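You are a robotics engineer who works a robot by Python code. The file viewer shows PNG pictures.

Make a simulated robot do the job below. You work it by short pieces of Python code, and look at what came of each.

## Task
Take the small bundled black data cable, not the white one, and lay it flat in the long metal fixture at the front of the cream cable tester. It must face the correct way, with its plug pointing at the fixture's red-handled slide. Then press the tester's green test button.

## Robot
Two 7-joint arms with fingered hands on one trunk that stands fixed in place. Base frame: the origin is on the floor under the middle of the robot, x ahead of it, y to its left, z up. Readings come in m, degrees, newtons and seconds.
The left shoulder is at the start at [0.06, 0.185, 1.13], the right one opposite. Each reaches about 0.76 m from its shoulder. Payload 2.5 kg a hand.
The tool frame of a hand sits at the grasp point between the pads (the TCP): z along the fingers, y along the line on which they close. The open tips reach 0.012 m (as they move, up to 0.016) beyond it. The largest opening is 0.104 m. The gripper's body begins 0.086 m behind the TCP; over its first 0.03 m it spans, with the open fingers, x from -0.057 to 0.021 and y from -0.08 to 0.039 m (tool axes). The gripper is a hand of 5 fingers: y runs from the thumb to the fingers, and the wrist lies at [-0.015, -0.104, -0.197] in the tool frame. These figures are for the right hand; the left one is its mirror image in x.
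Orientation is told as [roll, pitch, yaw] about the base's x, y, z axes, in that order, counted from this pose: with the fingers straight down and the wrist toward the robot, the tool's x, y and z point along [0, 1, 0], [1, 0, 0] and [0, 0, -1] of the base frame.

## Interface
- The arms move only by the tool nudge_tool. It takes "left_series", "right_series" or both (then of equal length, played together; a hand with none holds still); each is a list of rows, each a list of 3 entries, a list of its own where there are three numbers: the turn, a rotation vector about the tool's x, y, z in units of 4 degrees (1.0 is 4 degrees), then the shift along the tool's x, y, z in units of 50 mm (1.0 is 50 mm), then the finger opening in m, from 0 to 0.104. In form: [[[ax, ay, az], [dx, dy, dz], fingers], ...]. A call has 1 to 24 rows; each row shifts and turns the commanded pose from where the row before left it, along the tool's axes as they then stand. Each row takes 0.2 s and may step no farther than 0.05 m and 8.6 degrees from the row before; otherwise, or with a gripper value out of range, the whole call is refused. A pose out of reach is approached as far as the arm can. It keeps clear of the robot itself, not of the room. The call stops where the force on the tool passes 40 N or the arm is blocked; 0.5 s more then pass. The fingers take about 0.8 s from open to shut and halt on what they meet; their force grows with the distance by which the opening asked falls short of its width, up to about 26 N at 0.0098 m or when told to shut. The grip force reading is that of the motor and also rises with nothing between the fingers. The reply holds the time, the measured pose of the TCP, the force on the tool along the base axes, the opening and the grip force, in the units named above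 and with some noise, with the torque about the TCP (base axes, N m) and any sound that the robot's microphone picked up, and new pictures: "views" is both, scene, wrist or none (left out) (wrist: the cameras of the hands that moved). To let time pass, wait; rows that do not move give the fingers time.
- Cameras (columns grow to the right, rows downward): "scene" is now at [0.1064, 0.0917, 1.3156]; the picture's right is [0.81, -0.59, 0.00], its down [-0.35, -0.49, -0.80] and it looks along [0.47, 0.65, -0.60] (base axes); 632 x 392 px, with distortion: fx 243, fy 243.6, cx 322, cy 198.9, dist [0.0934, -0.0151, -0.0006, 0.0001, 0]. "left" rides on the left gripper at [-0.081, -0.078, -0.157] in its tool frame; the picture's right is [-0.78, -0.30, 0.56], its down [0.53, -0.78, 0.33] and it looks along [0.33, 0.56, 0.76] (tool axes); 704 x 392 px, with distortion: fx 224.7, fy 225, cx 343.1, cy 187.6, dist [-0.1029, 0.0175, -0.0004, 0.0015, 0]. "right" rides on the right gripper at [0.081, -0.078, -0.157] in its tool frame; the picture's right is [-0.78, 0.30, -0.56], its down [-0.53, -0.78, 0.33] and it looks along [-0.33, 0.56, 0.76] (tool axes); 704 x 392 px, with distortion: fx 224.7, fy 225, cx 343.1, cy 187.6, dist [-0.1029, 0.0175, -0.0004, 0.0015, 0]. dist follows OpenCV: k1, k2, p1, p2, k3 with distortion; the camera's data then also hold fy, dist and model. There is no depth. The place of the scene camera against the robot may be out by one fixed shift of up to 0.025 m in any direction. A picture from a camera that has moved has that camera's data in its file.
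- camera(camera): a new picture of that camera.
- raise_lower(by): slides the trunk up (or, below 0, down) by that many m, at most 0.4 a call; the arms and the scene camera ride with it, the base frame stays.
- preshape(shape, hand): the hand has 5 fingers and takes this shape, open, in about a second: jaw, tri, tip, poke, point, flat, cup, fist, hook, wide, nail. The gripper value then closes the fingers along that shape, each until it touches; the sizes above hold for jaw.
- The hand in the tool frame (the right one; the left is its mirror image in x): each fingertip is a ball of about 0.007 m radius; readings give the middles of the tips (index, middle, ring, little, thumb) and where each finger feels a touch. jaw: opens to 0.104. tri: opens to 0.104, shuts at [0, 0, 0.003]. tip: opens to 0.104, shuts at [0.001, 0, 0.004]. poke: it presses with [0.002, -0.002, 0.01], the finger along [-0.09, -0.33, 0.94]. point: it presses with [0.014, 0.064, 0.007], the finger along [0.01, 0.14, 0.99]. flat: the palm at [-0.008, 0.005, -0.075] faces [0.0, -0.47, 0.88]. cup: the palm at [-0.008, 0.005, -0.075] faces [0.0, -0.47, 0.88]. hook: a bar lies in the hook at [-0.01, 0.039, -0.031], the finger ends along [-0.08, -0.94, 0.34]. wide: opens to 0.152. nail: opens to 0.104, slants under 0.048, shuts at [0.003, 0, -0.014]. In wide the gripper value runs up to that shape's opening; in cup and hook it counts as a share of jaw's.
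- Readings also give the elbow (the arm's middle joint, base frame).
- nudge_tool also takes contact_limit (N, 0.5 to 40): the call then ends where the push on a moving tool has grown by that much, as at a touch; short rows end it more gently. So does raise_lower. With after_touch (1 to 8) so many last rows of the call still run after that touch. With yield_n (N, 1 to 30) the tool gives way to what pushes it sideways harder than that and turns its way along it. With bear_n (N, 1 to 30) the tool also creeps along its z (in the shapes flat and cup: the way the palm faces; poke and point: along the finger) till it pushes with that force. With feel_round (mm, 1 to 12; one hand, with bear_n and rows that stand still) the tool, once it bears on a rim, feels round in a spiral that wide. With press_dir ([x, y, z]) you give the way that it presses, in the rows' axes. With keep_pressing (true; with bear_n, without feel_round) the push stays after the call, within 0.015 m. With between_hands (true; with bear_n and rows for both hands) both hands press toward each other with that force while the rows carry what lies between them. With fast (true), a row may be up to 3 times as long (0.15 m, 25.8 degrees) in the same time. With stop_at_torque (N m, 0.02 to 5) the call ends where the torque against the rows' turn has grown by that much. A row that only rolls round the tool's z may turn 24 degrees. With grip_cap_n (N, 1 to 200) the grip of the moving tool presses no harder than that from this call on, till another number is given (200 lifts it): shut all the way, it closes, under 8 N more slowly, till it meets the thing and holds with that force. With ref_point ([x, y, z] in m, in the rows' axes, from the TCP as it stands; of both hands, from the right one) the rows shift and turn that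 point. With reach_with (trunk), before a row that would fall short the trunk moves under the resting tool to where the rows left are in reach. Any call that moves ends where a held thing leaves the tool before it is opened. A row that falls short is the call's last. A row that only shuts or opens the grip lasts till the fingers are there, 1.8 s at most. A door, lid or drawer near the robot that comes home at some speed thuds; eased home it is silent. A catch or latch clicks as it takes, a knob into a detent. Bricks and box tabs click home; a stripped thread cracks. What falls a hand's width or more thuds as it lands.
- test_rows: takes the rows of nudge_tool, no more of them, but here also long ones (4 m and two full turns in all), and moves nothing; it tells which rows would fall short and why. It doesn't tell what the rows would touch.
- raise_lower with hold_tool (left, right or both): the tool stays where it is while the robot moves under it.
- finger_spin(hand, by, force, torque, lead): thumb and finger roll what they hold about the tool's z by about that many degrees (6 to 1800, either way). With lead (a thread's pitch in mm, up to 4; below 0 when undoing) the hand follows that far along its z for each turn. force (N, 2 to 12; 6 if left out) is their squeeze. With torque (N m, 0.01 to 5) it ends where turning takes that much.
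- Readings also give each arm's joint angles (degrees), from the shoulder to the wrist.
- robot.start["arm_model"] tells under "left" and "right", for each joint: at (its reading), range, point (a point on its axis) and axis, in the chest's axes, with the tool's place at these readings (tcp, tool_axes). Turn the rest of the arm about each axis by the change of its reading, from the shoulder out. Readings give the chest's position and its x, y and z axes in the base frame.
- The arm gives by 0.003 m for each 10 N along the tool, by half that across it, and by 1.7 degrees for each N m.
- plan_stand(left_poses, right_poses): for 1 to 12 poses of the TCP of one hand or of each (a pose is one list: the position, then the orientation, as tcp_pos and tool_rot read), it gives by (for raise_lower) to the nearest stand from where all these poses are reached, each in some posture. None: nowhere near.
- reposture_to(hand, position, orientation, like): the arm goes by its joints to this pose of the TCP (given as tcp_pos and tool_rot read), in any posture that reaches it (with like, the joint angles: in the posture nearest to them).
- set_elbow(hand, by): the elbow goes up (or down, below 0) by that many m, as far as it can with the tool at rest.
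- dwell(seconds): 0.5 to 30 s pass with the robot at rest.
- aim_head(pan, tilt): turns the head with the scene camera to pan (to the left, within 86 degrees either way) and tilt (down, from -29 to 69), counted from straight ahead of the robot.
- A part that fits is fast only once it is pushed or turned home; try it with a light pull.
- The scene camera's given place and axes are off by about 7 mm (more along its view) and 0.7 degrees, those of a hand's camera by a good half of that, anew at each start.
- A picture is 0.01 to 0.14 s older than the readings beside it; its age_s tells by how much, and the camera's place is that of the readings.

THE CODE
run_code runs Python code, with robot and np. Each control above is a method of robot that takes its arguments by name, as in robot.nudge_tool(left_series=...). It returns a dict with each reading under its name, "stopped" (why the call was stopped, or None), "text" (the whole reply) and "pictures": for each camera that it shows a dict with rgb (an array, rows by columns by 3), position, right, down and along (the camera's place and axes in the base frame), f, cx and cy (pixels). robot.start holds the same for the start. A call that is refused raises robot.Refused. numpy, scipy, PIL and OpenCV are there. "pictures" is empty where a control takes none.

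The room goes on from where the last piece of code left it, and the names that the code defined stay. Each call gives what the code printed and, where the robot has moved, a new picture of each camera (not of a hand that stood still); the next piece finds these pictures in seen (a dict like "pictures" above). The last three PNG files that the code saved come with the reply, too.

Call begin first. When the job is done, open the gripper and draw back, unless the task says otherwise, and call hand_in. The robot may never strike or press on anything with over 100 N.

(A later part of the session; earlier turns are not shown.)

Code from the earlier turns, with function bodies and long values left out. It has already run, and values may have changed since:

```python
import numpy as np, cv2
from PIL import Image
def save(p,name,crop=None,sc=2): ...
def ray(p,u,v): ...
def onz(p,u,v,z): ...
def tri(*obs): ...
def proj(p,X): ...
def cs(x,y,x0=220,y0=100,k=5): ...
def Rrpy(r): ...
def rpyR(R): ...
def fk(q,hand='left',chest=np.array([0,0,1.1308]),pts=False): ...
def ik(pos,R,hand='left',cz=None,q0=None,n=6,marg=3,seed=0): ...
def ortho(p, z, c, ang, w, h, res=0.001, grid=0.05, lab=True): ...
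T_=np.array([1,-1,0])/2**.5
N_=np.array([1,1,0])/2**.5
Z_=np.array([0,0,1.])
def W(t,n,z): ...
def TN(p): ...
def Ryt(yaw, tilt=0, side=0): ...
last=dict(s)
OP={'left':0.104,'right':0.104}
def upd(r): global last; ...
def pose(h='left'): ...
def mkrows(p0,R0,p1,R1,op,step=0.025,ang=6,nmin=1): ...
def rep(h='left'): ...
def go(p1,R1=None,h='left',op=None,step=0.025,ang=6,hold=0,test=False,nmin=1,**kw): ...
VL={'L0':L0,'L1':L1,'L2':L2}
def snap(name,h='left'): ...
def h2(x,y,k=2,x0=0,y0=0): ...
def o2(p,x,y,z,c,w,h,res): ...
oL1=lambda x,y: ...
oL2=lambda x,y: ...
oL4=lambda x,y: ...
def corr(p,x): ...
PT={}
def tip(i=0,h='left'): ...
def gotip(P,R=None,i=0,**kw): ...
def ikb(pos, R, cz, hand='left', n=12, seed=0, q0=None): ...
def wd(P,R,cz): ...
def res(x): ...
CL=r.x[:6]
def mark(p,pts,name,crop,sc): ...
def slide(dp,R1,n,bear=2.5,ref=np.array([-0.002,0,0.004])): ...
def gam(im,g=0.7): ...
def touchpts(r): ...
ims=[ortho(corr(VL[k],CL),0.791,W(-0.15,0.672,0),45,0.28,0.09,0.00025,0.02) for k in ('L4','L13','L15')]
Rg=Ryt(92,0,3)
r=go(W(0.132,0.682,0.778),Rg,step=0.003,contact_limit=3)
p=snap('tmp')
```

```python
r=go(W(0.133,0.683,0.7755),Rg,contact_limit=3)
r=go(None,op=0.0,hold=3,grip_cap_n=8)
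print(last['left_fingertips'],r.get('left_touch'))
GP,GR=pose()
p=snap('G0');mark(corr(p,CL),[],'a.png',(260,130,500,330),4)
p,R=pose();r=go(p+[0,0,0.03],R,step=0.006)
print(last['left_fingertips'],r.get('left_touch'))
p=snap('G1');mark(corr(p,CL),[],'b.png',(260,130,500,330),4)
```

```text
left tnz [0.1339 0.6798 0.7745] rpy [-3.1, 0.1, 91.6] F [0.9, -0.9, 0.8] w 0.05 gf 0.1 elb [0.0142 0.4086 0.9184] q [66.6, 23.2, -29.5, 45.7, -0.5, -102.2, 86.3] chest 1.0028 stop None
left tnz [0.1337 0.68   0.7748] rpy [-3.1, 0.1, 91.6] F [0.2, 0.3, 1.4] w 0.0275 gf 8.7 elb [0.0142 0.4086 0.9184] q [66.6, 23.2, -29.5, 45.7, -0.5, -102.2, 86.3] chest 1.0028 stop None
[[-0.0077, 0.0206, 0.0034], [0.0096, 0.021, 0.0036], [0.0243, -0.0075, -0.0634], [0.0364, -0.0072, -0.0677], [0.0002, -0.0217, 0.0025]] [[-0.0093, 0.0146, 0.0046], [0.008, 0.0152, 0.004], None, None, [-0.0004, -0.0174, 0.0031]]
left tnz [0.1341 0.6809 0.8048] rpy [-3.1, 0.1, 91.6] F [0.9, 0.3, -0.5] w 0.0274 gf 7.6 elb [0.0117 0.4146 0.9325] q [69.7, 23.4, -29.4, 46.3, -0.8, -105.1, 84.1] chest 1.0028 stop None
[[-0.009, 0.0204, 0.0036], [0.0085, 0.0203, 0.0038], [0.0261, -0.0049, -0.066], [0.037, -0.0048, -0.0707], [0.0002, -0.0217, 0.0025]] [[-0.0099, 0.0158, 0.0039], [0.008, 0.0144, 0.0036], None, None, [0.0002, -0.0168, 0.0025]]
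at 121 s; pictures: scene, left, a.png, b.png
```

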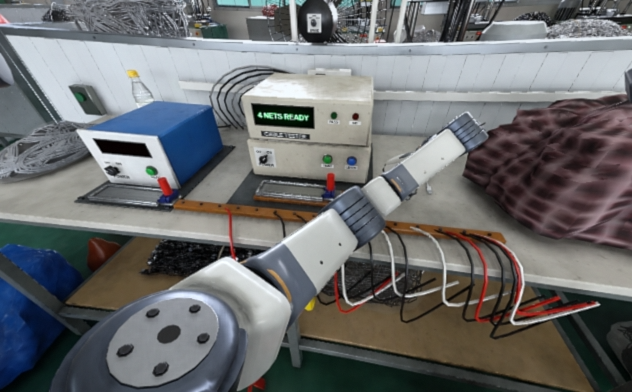

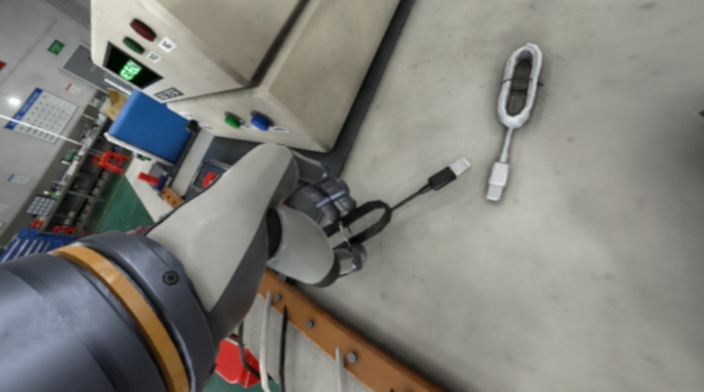

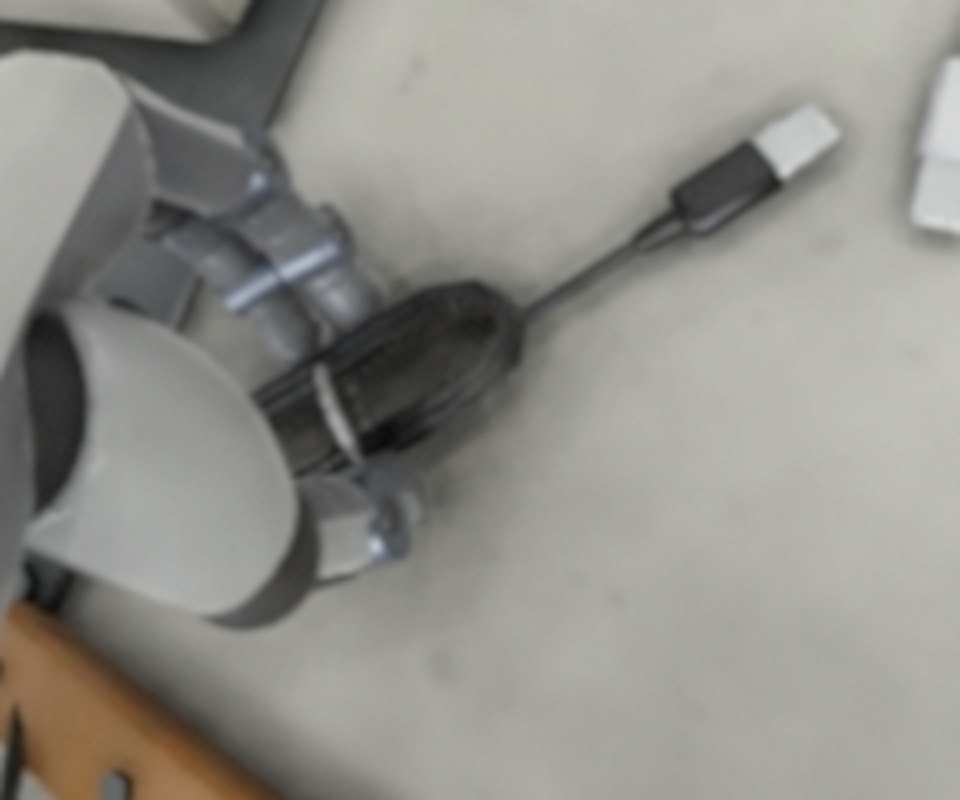

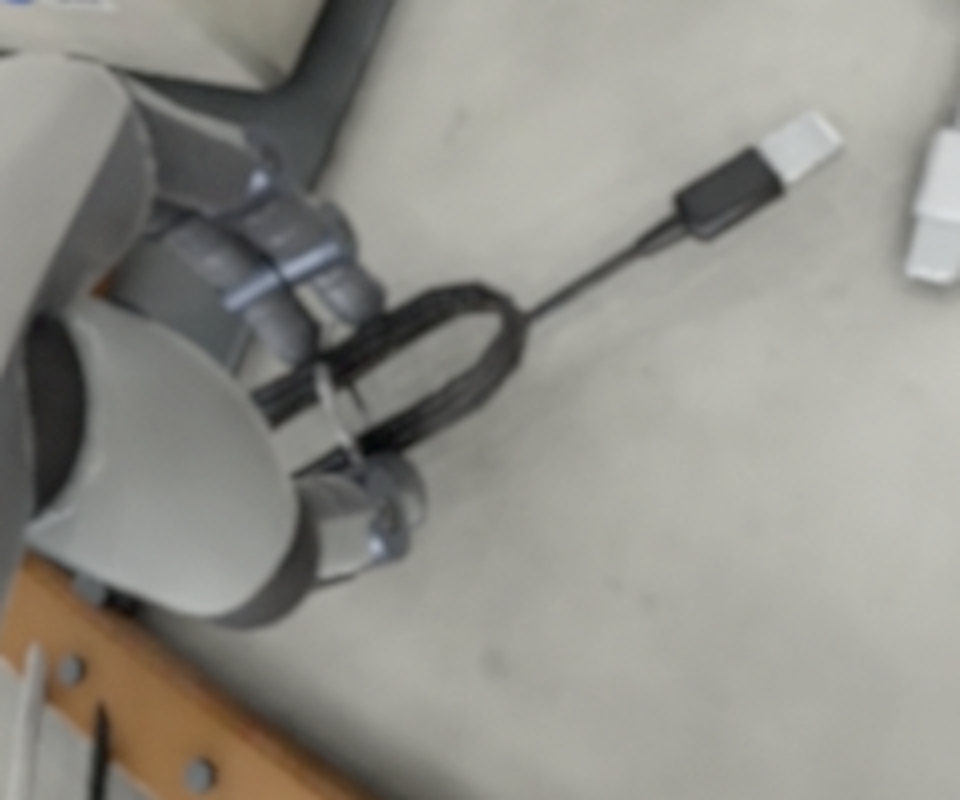

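```python
pc=corr(VL['G0'],CL)
tipP=onz(pc,*h2(826,120,4,260,130),0.771);leadP=onz(pc,*h2(526,318,4,260,130),0.769)
print(TN(tipP),TN(leadP),TN(GP));d=tipP-leadP;print(np.degrees(np.arctan2(d[1],d[0])),np.linalg.norm((tipP-GP)[:2]),GR.T@(tipP-GP))
p,R=pose();go(W(0.12,0.67,0.885),Ryt(80,0,3),step=0.015)
Rf=Ryt(45,0,3)
go(W(0.05,0.66,0.895),Rf,step=0.02,ang=4)
go(W(-0.188,0.668,0.895),Rf,step=0.02)
r=go(W(-0.188,0.67,0.83),Rf,step=0.012)
print(r.get('left_touch'))
p=snap('G2');mark(corr(p,CL),[],'a.png',(260,70,560,330),4)
save(robot.camera(camera='scene')['pictures']['scene'],'b.png',(220,110,380,230),7)
```

```text
[0.2093 0.7579 0.771 ] [0.1657 0.7069 0.769 ] [0.1337 0.68   0.7748]
4.450574658443701 0.1085074052992375 [-0.10813377 -0.00140887  0.00966435]
left tnz [0.12   0.6694 0.885 ] rpy [-3.1, -0.2, 80.2] F [0.5, 0.7, -1.2] w 0.0274 gf 8.3 elb [-0.0146  0.4284  0.9521] q [72.9, 30.8, -30.0, 62.7, 5.5, -114.0, 70.7] chest 1.0031 stop None
left tnz [0.0495 0.6609 0.8952] rpy [-2.9, 0.2, 45.3] F [-0.1, 0.0, -0.5] w 0.0274 gf 8.0 elb [-0.1309  0.4301  0.9236] q [56.4, 52.3, -15.6, 87.7, 31.3, -105.0, 41.9] chest 1.0035 stop None
left tnz [-0.1868  0.6672  0.8913] rpy [-3.1, 0.3, 44.8] F [0.2, 0.9, 1.1] w 0.0265 gf 8.2 elb [-0.2447  0.3741  0.9111] q [10.4, 66.3, 43.8, 84.7, 42.8, -99.0, 12.1] chest 1.0035 stop None
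left tnz [-0.1877  0.6722  0.8334] rpy [-2.9, -0.3, 44.9] F [-0.2, 0.3, 0.0] w 0.028 gf 7.7 elb [-0.2391  0.3596  0.8709] q [5.4, 57.5, 46.6, 86.7, 38.0, -92.8, 9.6] chest 1.0036 stop None
[[-0.0082, 0.0151, 0.0044], [0.009, 0.0157, 0.0038], None, None, [-0.0002, -0.0173, 0.0027]]
at 130 s; pictures: scene, left, a.png, b.png
```

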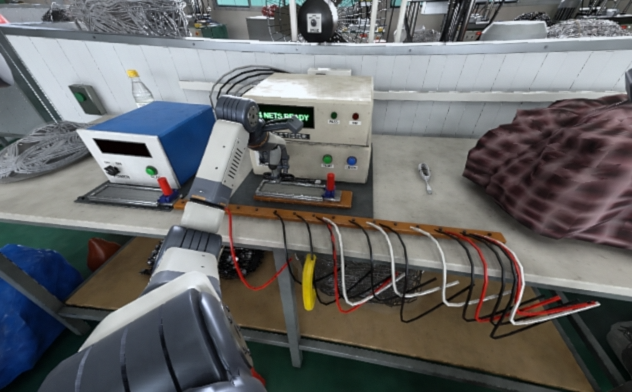

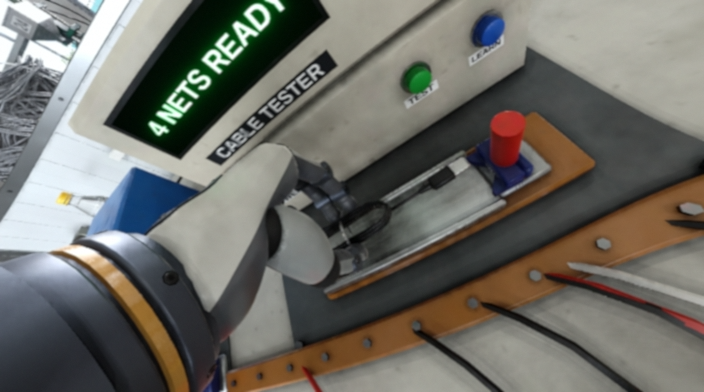

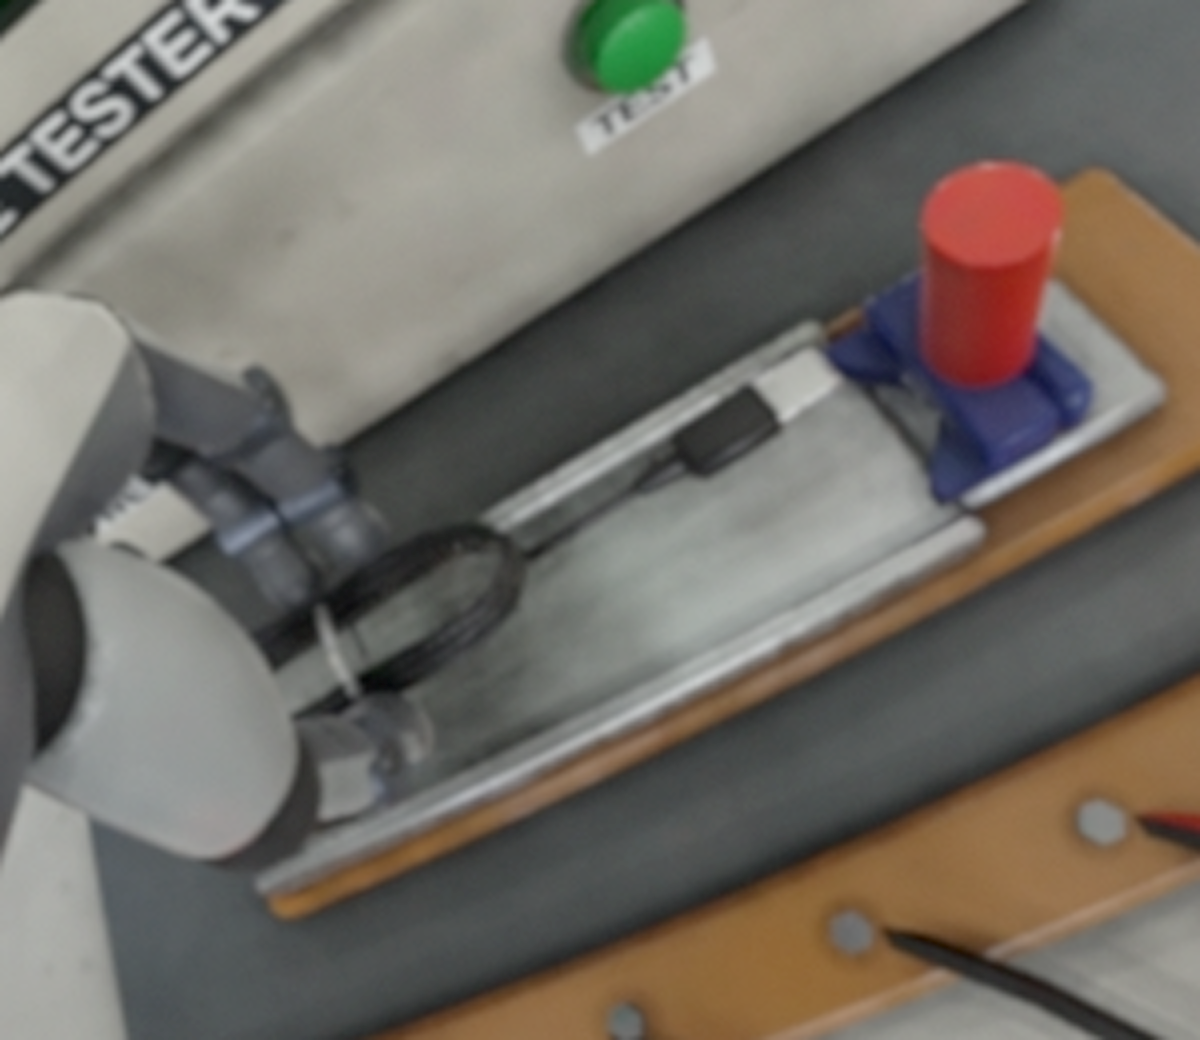

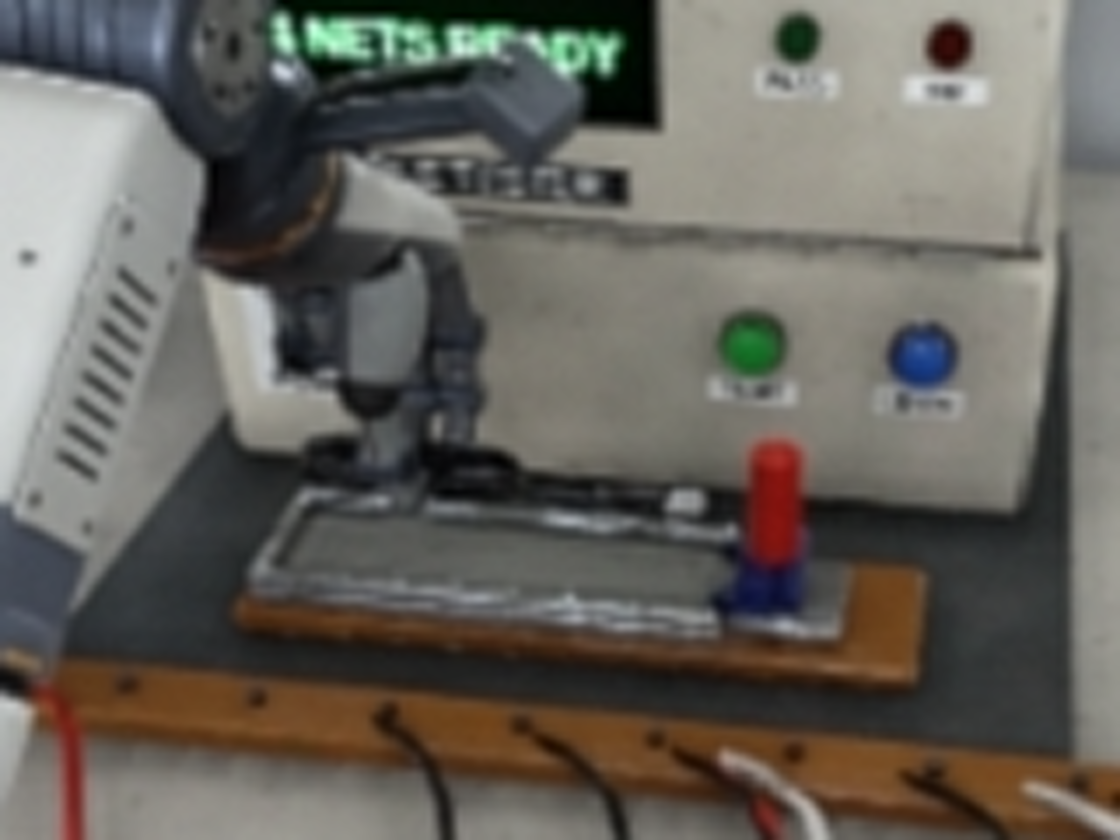

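```python
r=go(W(-0.187,0.6705,0.812),Rf,step=0.004,contact_limit=3)
r=go(W(-0.187,0.6705,0.798),Rf,step=0.001,contact_limit=2)
print(r.get('left_touch'),touchpts(r))
p=snap('G3');mark(corr(p,CL),[],'a.png',(260,70,560,330),4)
Image.fromarray(gam(ortho(corr(p,CL),0.793,W(-0.15,0.672,0),45,0.28,0.12,0.00025,0.02))).save('b.png')
save(robot.camera(camera='scene')['pictures']['scene'],'c.png',(240,150,360,220),10)
```

```text
left tnz [-0.1875  0.6698  0.8095] rpy [-2.9, -0.2, 44.9] F [-0.1, -0.9, -0.7] w 0.0274 gf 8.0 elb [-0.2358  0.3521  0.8605] q [3.6, 54.5, 47.3, 87.0, 36.6, -90.3, 8.7] chest 1.0035 stop None
left tnz [-0.1887  0.6713  0.8026] rpy [-3.1, 0.3, 44.9] F [1.3, 0.7, 0.4] w 0.0271 gf 7.9 elb [-0.2312  0.3508  0.8544] q [3.5, 54.1, 47.1, 86.1, 36.6, -89.6, 8.3] chest 1.0035 stop stopped in row 11 (left hand): the force on the tool changed by as much as was asked; the commanded pose now lies on the row's line, as far along as the tool got
[[-0.0095, 0.0158, 0.0051], [0.009, 0.0154, 0.0038], None, None, [0.0004, -0.0179, 0.0043]] [array([-0.1789,  0.6871,  0.7979]), array([-0.1974,  0.6867,  0.7982]), None, None, array([-0.1889,  0.6534,  0.7984])]
at 134 s; pictures: scene, left, a.png, b.png, c.png
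```

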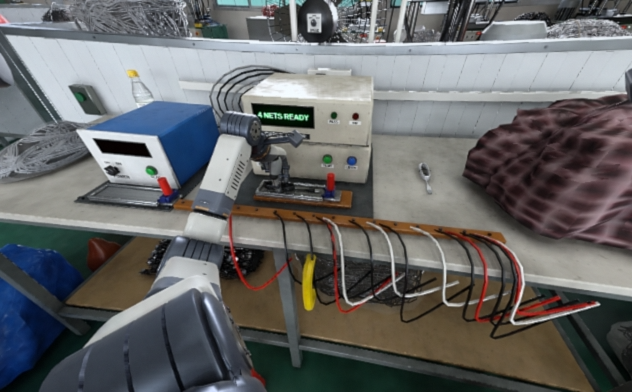

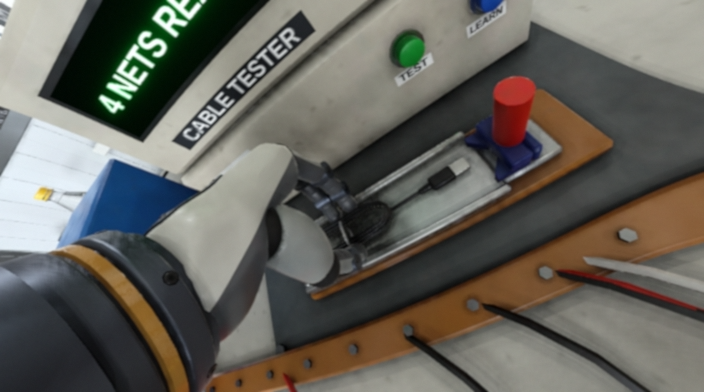

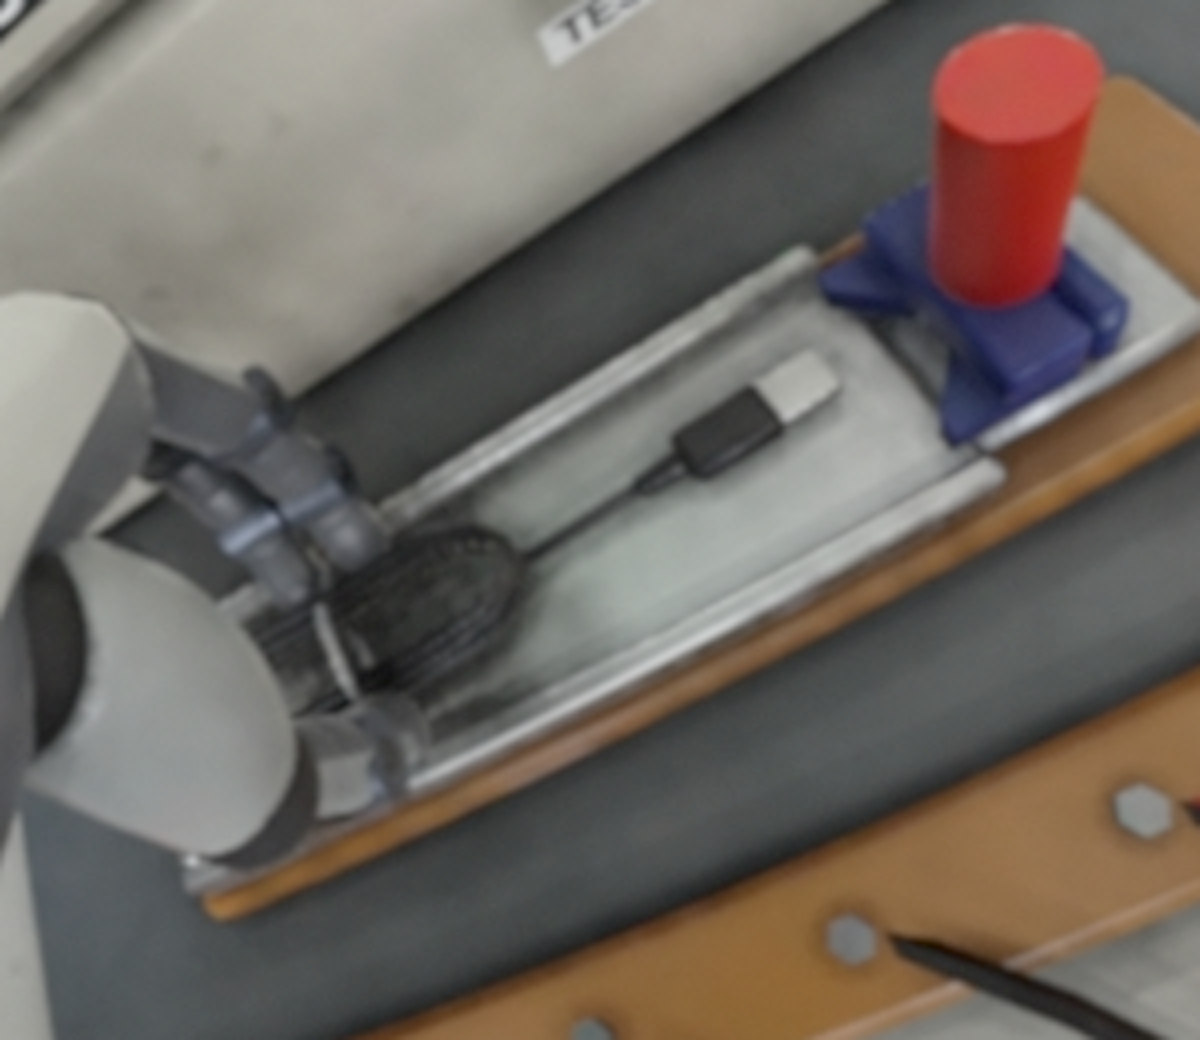

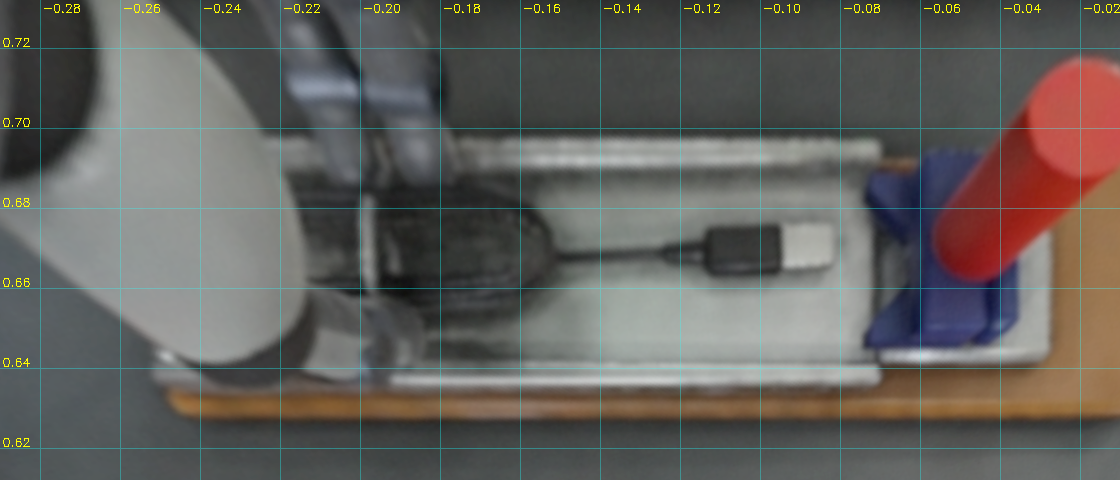

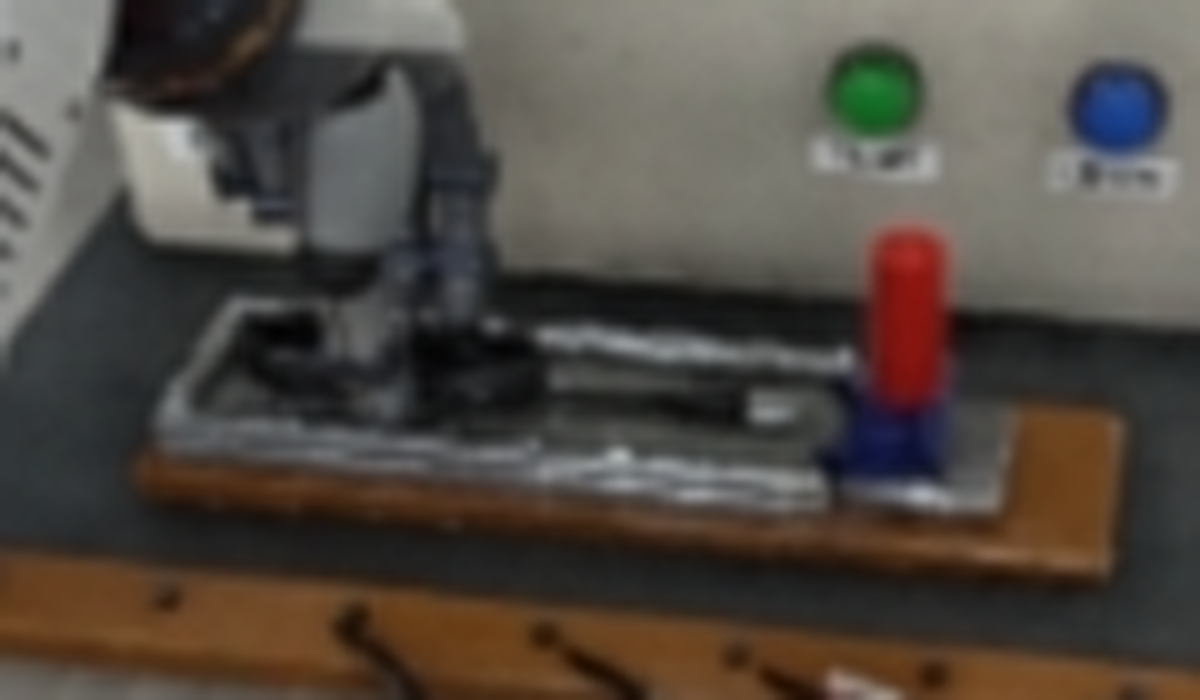

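```python
rows=[[[0,0,0],[0,0,0],o] for o in (0.027,0.031,0.035,0.039,0.039,0.039)]
r=upd(robot.nudge_tool(left_series=rows));OP['left']=0.039;rep();print(r.get('left_touch'))
p,R=pose();r=go(p+[0,0,0.035],R,step=0.006)
go(W(-0.24,0.64,0.87),Ryt(65,0))
p=snap('P1');mark(corr(p,CL),[],'a.png',(330,40,704,280),4)
Image.fromarray(gam(ortho(corr(p,CL),0.793,W(-0.15,0.672,0),45,0.28,0.12,0.00025,0.02))).save('b.png')
save(robot.camera(camera='scene')['pictures']['scene'],'c.png',(240,150,360,220),10)
```

```text
left tnz [-0.1886  0.6687  0.8025] rpy [-3.1, 0.2, 44.9] F [-1.2, -1.3, 3.2] w 0.0392 gf 0.0 elb [-0.2295  0.349   0.8596] q [3.3, 53.9, 47.4, 86.7, 36.5, -89.9, 8.4] chest 1.0036 stop None
[None, [0.0137, 0.0246, 0.0112], None, None, [0.0062, -0.0311, 0.0119]]
left tnz [-0.1894  0.6703  0.8386] rpy [-3.1, 0.3, 44.9] F [-0.1, -0.3, -0.5] w 0.04 gf 0.0 elb [-0.2355  0.3618  0.877 ] q [6.2, 58.4, 46.6, 86.3, 38.4, -94.1, 9.5] chest 1.0035 stop None
left tnz [-0.2397  0.6399  0.8702] rpy [-0.6, -0.2, 65.0] F [-0.2, -0.1, -0.3] w 0.04 gf 0.1 elb [-0.2459  0.3558  0.8815] q [2.6, 59.6, 53.5, 93.7, 26.6, -105.1, 22.4] chest 1.0035 stop None
at 139 s; pictures: scene, left, a.png, b.png, c.png
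```

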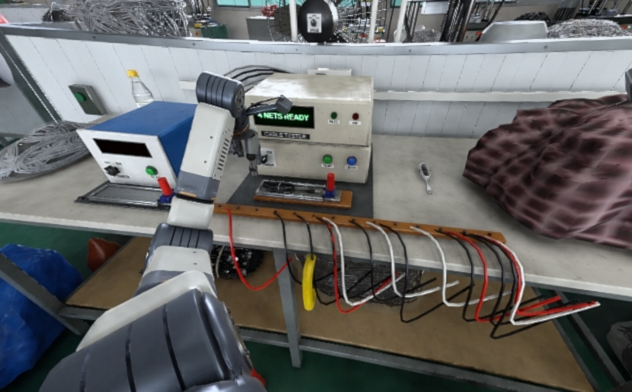

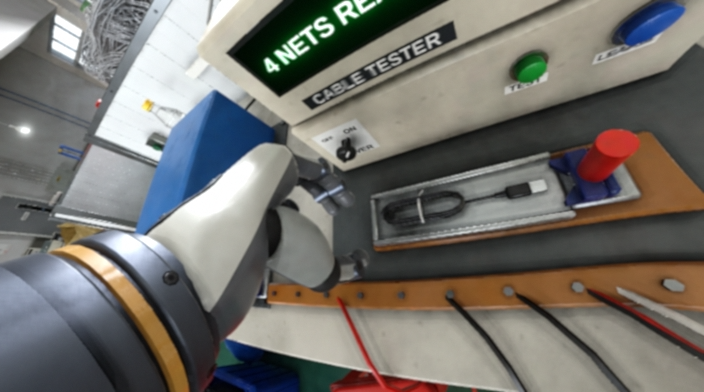

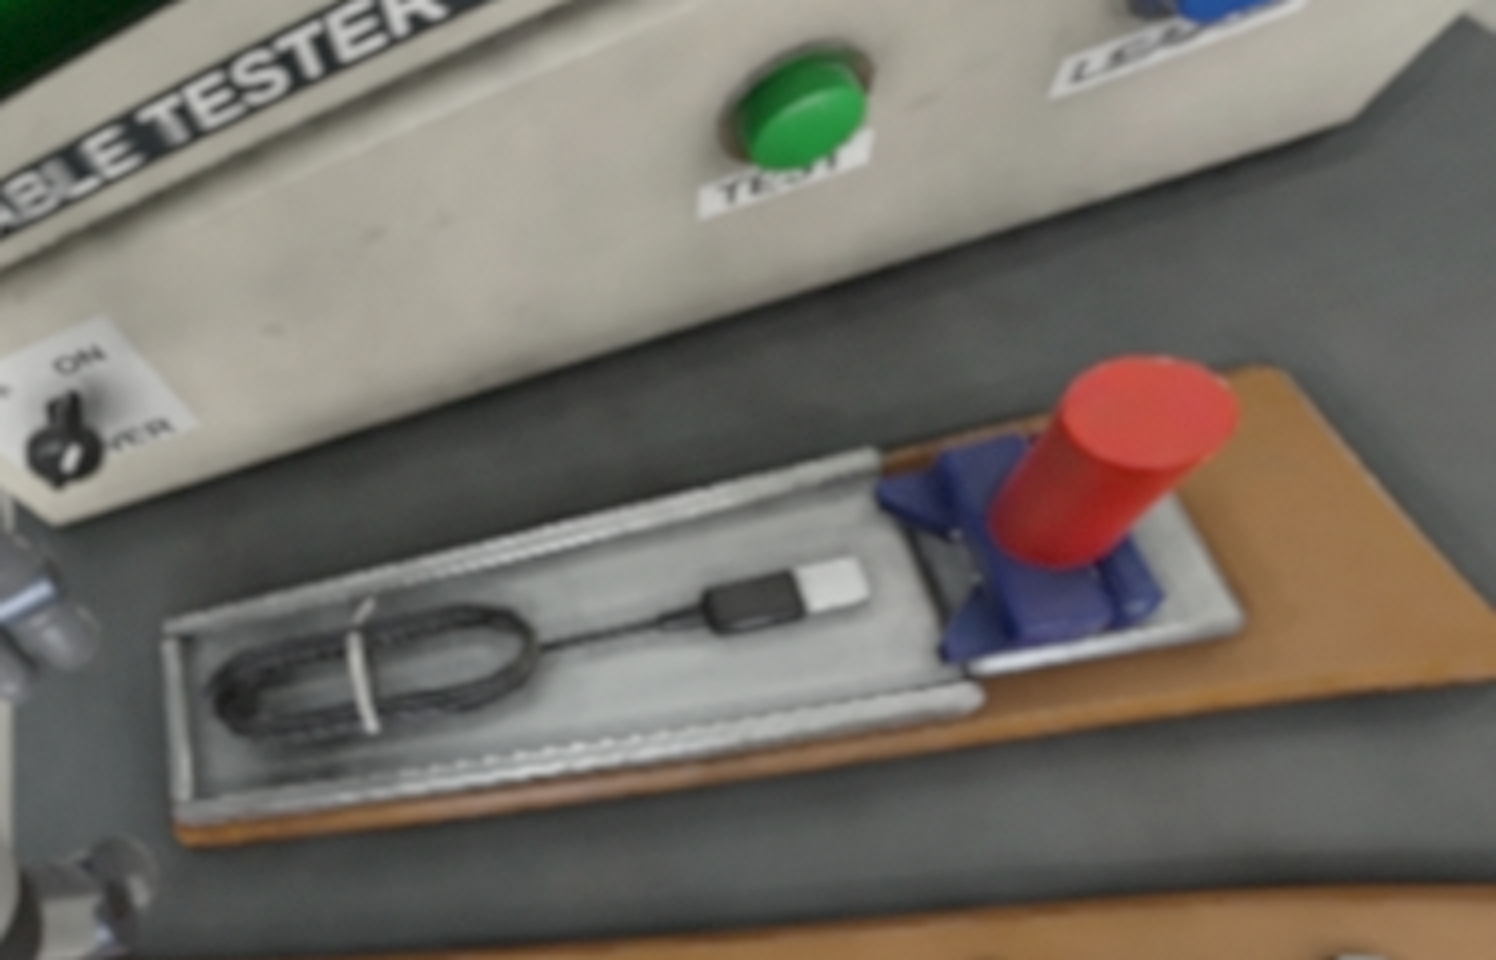

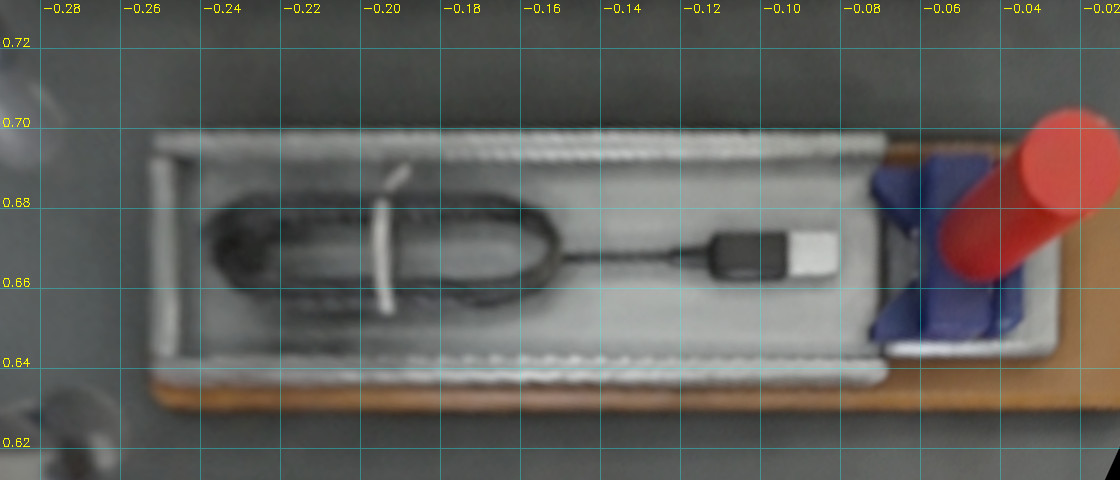

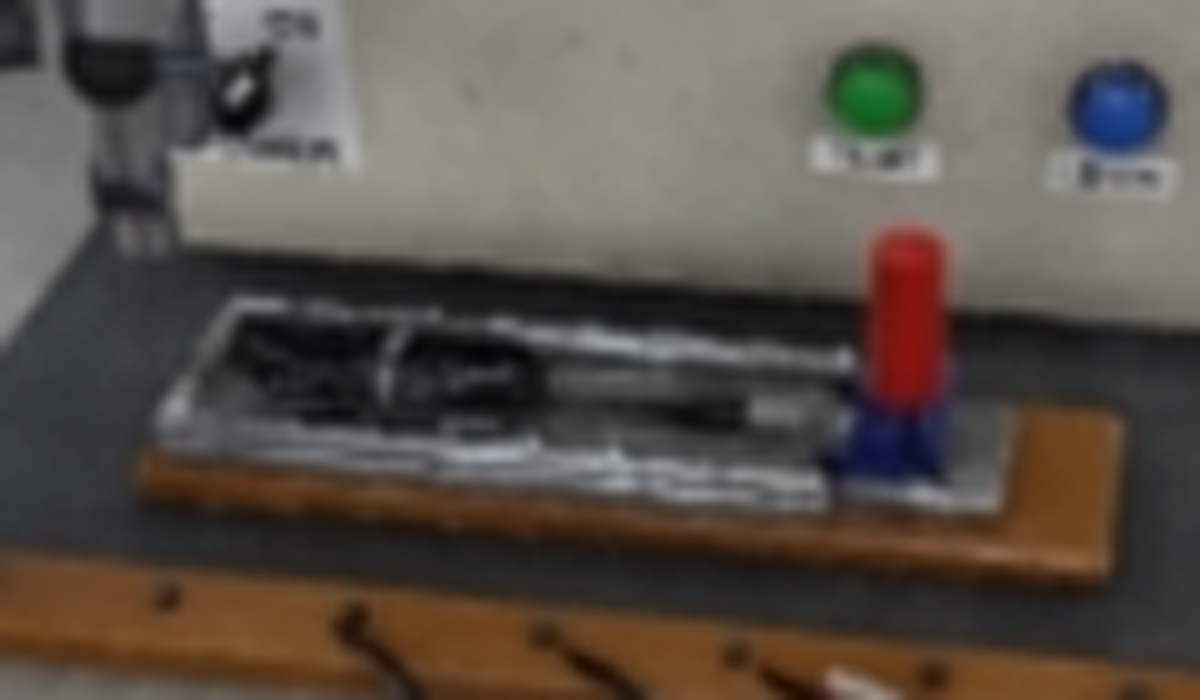

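```python
ob=[];crops=[]
for k in ('L3','L4','L13','L14','L15','G2','G3','P1','G1','L16'):
    p=corr(VL[k],CL);u,v=proj(p,PT['green'])[0]
    if not(20<u<684 and 20<v<372):continue
    x0,y0=int(u)-20,int(v)-20;c=p['rgb'][y0:y0+40,x0:x0+40].astype(float)
    g=c[...,1]-np.maximum(c[...,0],c[...,2]);m=g>0.5*g.max()
    yy,xx=np.nonzero(m);uv=(x0+xx.mean(),y0+yy.mean());ob.append((p,*uv))
    crops.append(cv2.resize(c.astype(np.uint8),None,fx=4,fy=4,interpolation=cv2.INTER_CUBIC))
G,e=tri(*ob);print(TN(G),e)
Image.fromarray(np.hstack(crops)).save('a.png')
# panel plane from label corners
pa=corr(VL['P1'],CL);pb=corr(VL['G3'],CL)
print('TEST label bl',TN(tri((pa,*h2(698,219,4,330,40)),(pb,*h2(553,66,4,260,70)),(corr(VL['G2'],CL),*h2(587,155,4,260,70)))[0]))
tipo=np.array([-0.0137,0.0601,0.0024])
for a in [(30,40,0),(35,45,0),(25,50,0),(45,45,0)]:
    R=Ryt(*a);P=G-N_*0.006-R@tipo
    print(a,wd(P,R,1.003),ikb(P,R,1.003,q0=[10,50,30,100,20,-70,20],n=1))
    for nm,x in dict(thumb=(-0.0187,0.0332,-0.026),mid=(0.0104,-0.009,-0.0527),midk=(0.01,0.025,-0.02),thk=(-0.02,-0.02,-0.05),thb=(-0.02,-0.052,-0.09),cam=(-0.081,-0.078,-0.157),back=(0,0.06,-0.06)).items(): print('   ',nm,TN(P+R@np.array(x)))
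```

```text
[-0.0707  0.7511  0.8446] [0.0014, 0.0025, 0.0013, 0.0015, 0.0015, 0.0006, 0.0004, 0.0014, 0.0012, 0.0004]
TEST label bl [-0.0886  0.7599  0.8137]
(30, 40, 0) (0.36, array([-0.1641,  0.5073,  0.8919])) [(40.6, [-13.0, 37.0, 43.0, 103.0, 32.0, -38.0, 7.0], [-0.23, 0.27, 0.8])]
    thumb [-0.0759  0.7063  0.8491]
    mid [-0.1169  0.666   0.8424]
    midk [-0.1043  0.7113  0.8392]
    thk [-0.0892  0.6517  0.8333]
    thb [-0.1022  0.6031  0.8433]
    cam [-0.0596  0.5265  0.8779]
    back [-0.0943  0.7098  0.8923]
(35, 45, 0) (0.354, array([-0.1436,  0.4969,  0.8696])) [(38.9, [-13.0, 34.0, 39.0, 105.0, 14.0, -32.0, 23.0], [-0.23, 0.26, 0.79])]
    thumb [-0.0726  0.7057  0.8457]
    mid [-0.1097  0.6628  0.8347]
    midk [-0.1011  0.7092  0.8356]
    thk [-0.0808  0.6517  0.825 ]
    thb [-0.0896  0.6016  0.8307]
    cam [-0.041   0.5262  0.8597]
    back [-0.0919  0.7039  0.8887]
(25, 50, 0) (0.386, array([-0.186 ,  0.5122,  0.8471])) [(43.3, [-23.0, 42.0, 39.0, 96.0, 43.0, -12.0, 4.0], [-0.26, 0.26, 0.82])]
    thumb [-0.0794  0.7067  0.8422]
    mid [-0.123   0.6719  0.8271]
    midk [-0.1066  0.7159  0.8321]
    thk [-0.0961  0.6568  0.8169]
    thb [-0.1136  0.6087  0.8181]
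    cam [-0.0796  0.5239  0.8413]
    back [-0.1     0.7048  0.8846]
(45, 45, 0) (0.342, array([-0.0994,  0.4881,  0.8696])) [(35.4, [-9.0, 32.0, 32.0, 109.0, -10.0, -43.0, 41.0], [-0.21, 0.27, 0.78])]
    thumb [-0.0657  0.706   0.8457]
    mid [-0.0948  0.6573  0.8347]
    midk [-0.0944  0.7044  0.8356]
    thk [-0.0644  0.6514  0.825 ]
    thb [-0.0644  0.6005  0.8307]
    cam [-0.0034  0.5347  0.8597]
    back [-0.0844  0.7009  0.8887]
at 139 s; pictures: a.png
```

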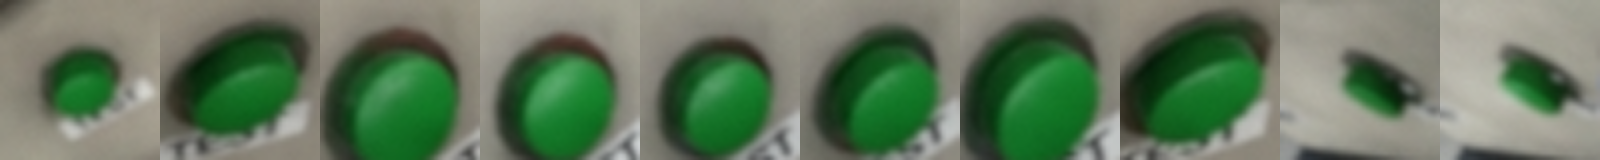

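```python
B=W(-0.0705,0.751,0.847)
for a in [(20,30,0),(25,30,0),(20,35,0),(15,32,0)]:
    R=Ryt(*a)
    for d in (0.04,0.002):
        P=B-N_*d-R@tipo
        print(a,d,'red top in tool',(R.T@(W(-0.06,0.667,0.853)-P)).round(3),'cable',(R.T@(W(-0.15,0.67,0.803)-P)).round(3),'knuckle n',[TN(P+R@np.array(x))[1] for x in [(-0.013,0.07,-0.02),(-0.013,0.06,-0.06),(0.058,0.041,-0.03),(0.03,0.041,-0.02)]])
    print(ikb(P,R,1.003,q0=[10,50,30,100,20,-70,20],n=1))
go(W(-0.16,0.60,0.91),Ryt(35,15))
upd(robot.preshape(shape='point',hand='left'));OP['left']=0.0
go(None,hold=2);print(last['left_fingertips'])
Rb=Ryt(22,31,0)
gotip(B-N_*0.045+Z_*0.05-T_*0.02,Rb)
r=gotip(B-N_*0.03,Rb,step=0.006,contact_limit=3)
print(TN(tip()),touchpts(r))
p=snap('B0');mark(corr(p,CL),[tip(),B],'a.png',(260,70,560,330),4)
save(robot.camera(camera='scene')['pictures']['scene'],'c.png',(220,90,380,220),7)
```

```text
(20, 30, 0) 0.04 red top in tool [-0.042  0.032 -0.021] cable [ 0.041 -0.023  0.005] knuckle n [np.float64(0.7089), np.float64(0.6829), np.float64(0.7116), np.float64(0.7043)]
(20, 30, 0) 0.002 red top in tool [-0.058  0.003 -0.038] cable [ 0.025 -0.053 -0.012] knuckle n [np.float64(0.7469), np.float64(0.7209), np.float64(0.7496), np.float64(0.7423)]
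[(49.8, [0.0, 41.0, 50.0, 94.0, 51.0, -59.0, -19.0], [-0.21, 0.32, 0.81])]
(25, 30, 0) 0.04 red top in tool [-0.039  0.03  -0.022] cable [ 0.047 -0.019  0.008] knuckle n [np.float64(0.7088), np.float64(0.6818), np.float64(0.7048), np.float64(0.6999)]
(25, 30, 0) 0.002 red top in tool [-0.052 -0.001 -0.04 ] cable [ 0.034 -0.05  -0.01 ] knuckle n [np.float64(0.7468), np.float64(0.7198), np.float64(0.7428), np.float64(0.7379)]
[(45.2, [-1.0, 39.0, 48.0, 99.0, 43.0, -58.0, -9.0], [-0.21, 0.31, 0.8])]
(20, 35, 0) 0.04 red top in tool [-0.042  0.035 -0.023] cable [ 0.041 -0.023 -0.002] knuckle n [np.float64(0.707), np.float64(0.6788), np.float64(0.7103), np.float64(0.7036)]
(20, 35, 0) 0.002 red top in tool [-0.058  0.006 -0.043] cable [ 0.025 -0.051 -0.022] knuckle n [np.float64(0.745), np.float64(0.7168), np.float64(0.7483), np.float64(0.7416)]
[(49.5, [-4.0, 39.0, 50.0, 94.0, 55.0, -51.0, -21.0], [-0.22, 0.3, 0.8])]
(15, 32, 0) 0.04 red top in tool [-0.045  0.035 -0.02 ] cable [ 0.035 -0.027 -0.   ] knuckle n [np.float64(0.7083), np.float64(0.6826), np.float64(0.718), np.float64(0.7085)]
(15, 32, 0) 0.002 red top in tool [-0.064  0.008 -0.038] cable [ 0.016 -0.055 -0.018] knuckle n [np.float64(0.7463), np.float64(0.7206), np.float64(0.756), np.float64(0.7465)]
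[(55.0, [-1.0, 43.0, 51.0, 89.0, 61.0, -57.0, -28.0], [-0.22, 0.32, 0.81])]
left tnz [-0.1603  0.5991  0.9106] rpy [0.0, -14.9, 35.1] F [0.7, -0.4, 0.7] w 0.04 gf 0.0 elb [-0.2314  0.3352  0.8439] q [2.0, 49.5, 62.4, 117.5, 41.2, -104.3, 5.0] chest 1.0035 stop None
left tnz [-0.1601  0.5992  0.9105] rpy [0.0, -14.8, 35.2] F [-1.1, 0.3, -0.4] w 0.0959 gf 0.1 elb [-0.2314  0.3352  0.8439] q [2.0, 49.6, 62.3, 117.4, 41.3, -104.3, 5.2] chest 1.0035 stop None
[[-0.0133, 0.063, -0.0001], [0.01, -0.0067, -0.0581], [0.0252, -0.0103, -0.0625], [0.0373, -0.0084, -0.067], [-0.0181, 0.0298, -0.0277]]
left tnz [-0.1215  0.6589  0.8644] rpy [0.0, -30.8, 22.3] F [0.3, -0.4, 0.1] w 0.0959 gf 0.1 elb [-0.1947  0.3072  0.7922] q [2.2, 35.6, 59.8, 109.2, 46.7, -74.9, -16.0] chest 1.0036 stop None
left tnz [-0.1047  0.6807  0.8131] rpy [-0.1, -30.8, 21.9] F [-0.5, -0.4, -0.6] w 0.0959 gf 0.0 elb [-0.1793  0.2941  0.7769] q [2.6, 30.8, 54.5, 103.0, 44.6, -65.1, -21.0] chest 1.0035 stop None
[-0.0712  0.7252  0.8455] []
at 151 s; pictures: scene, left, a.png, c.png
```

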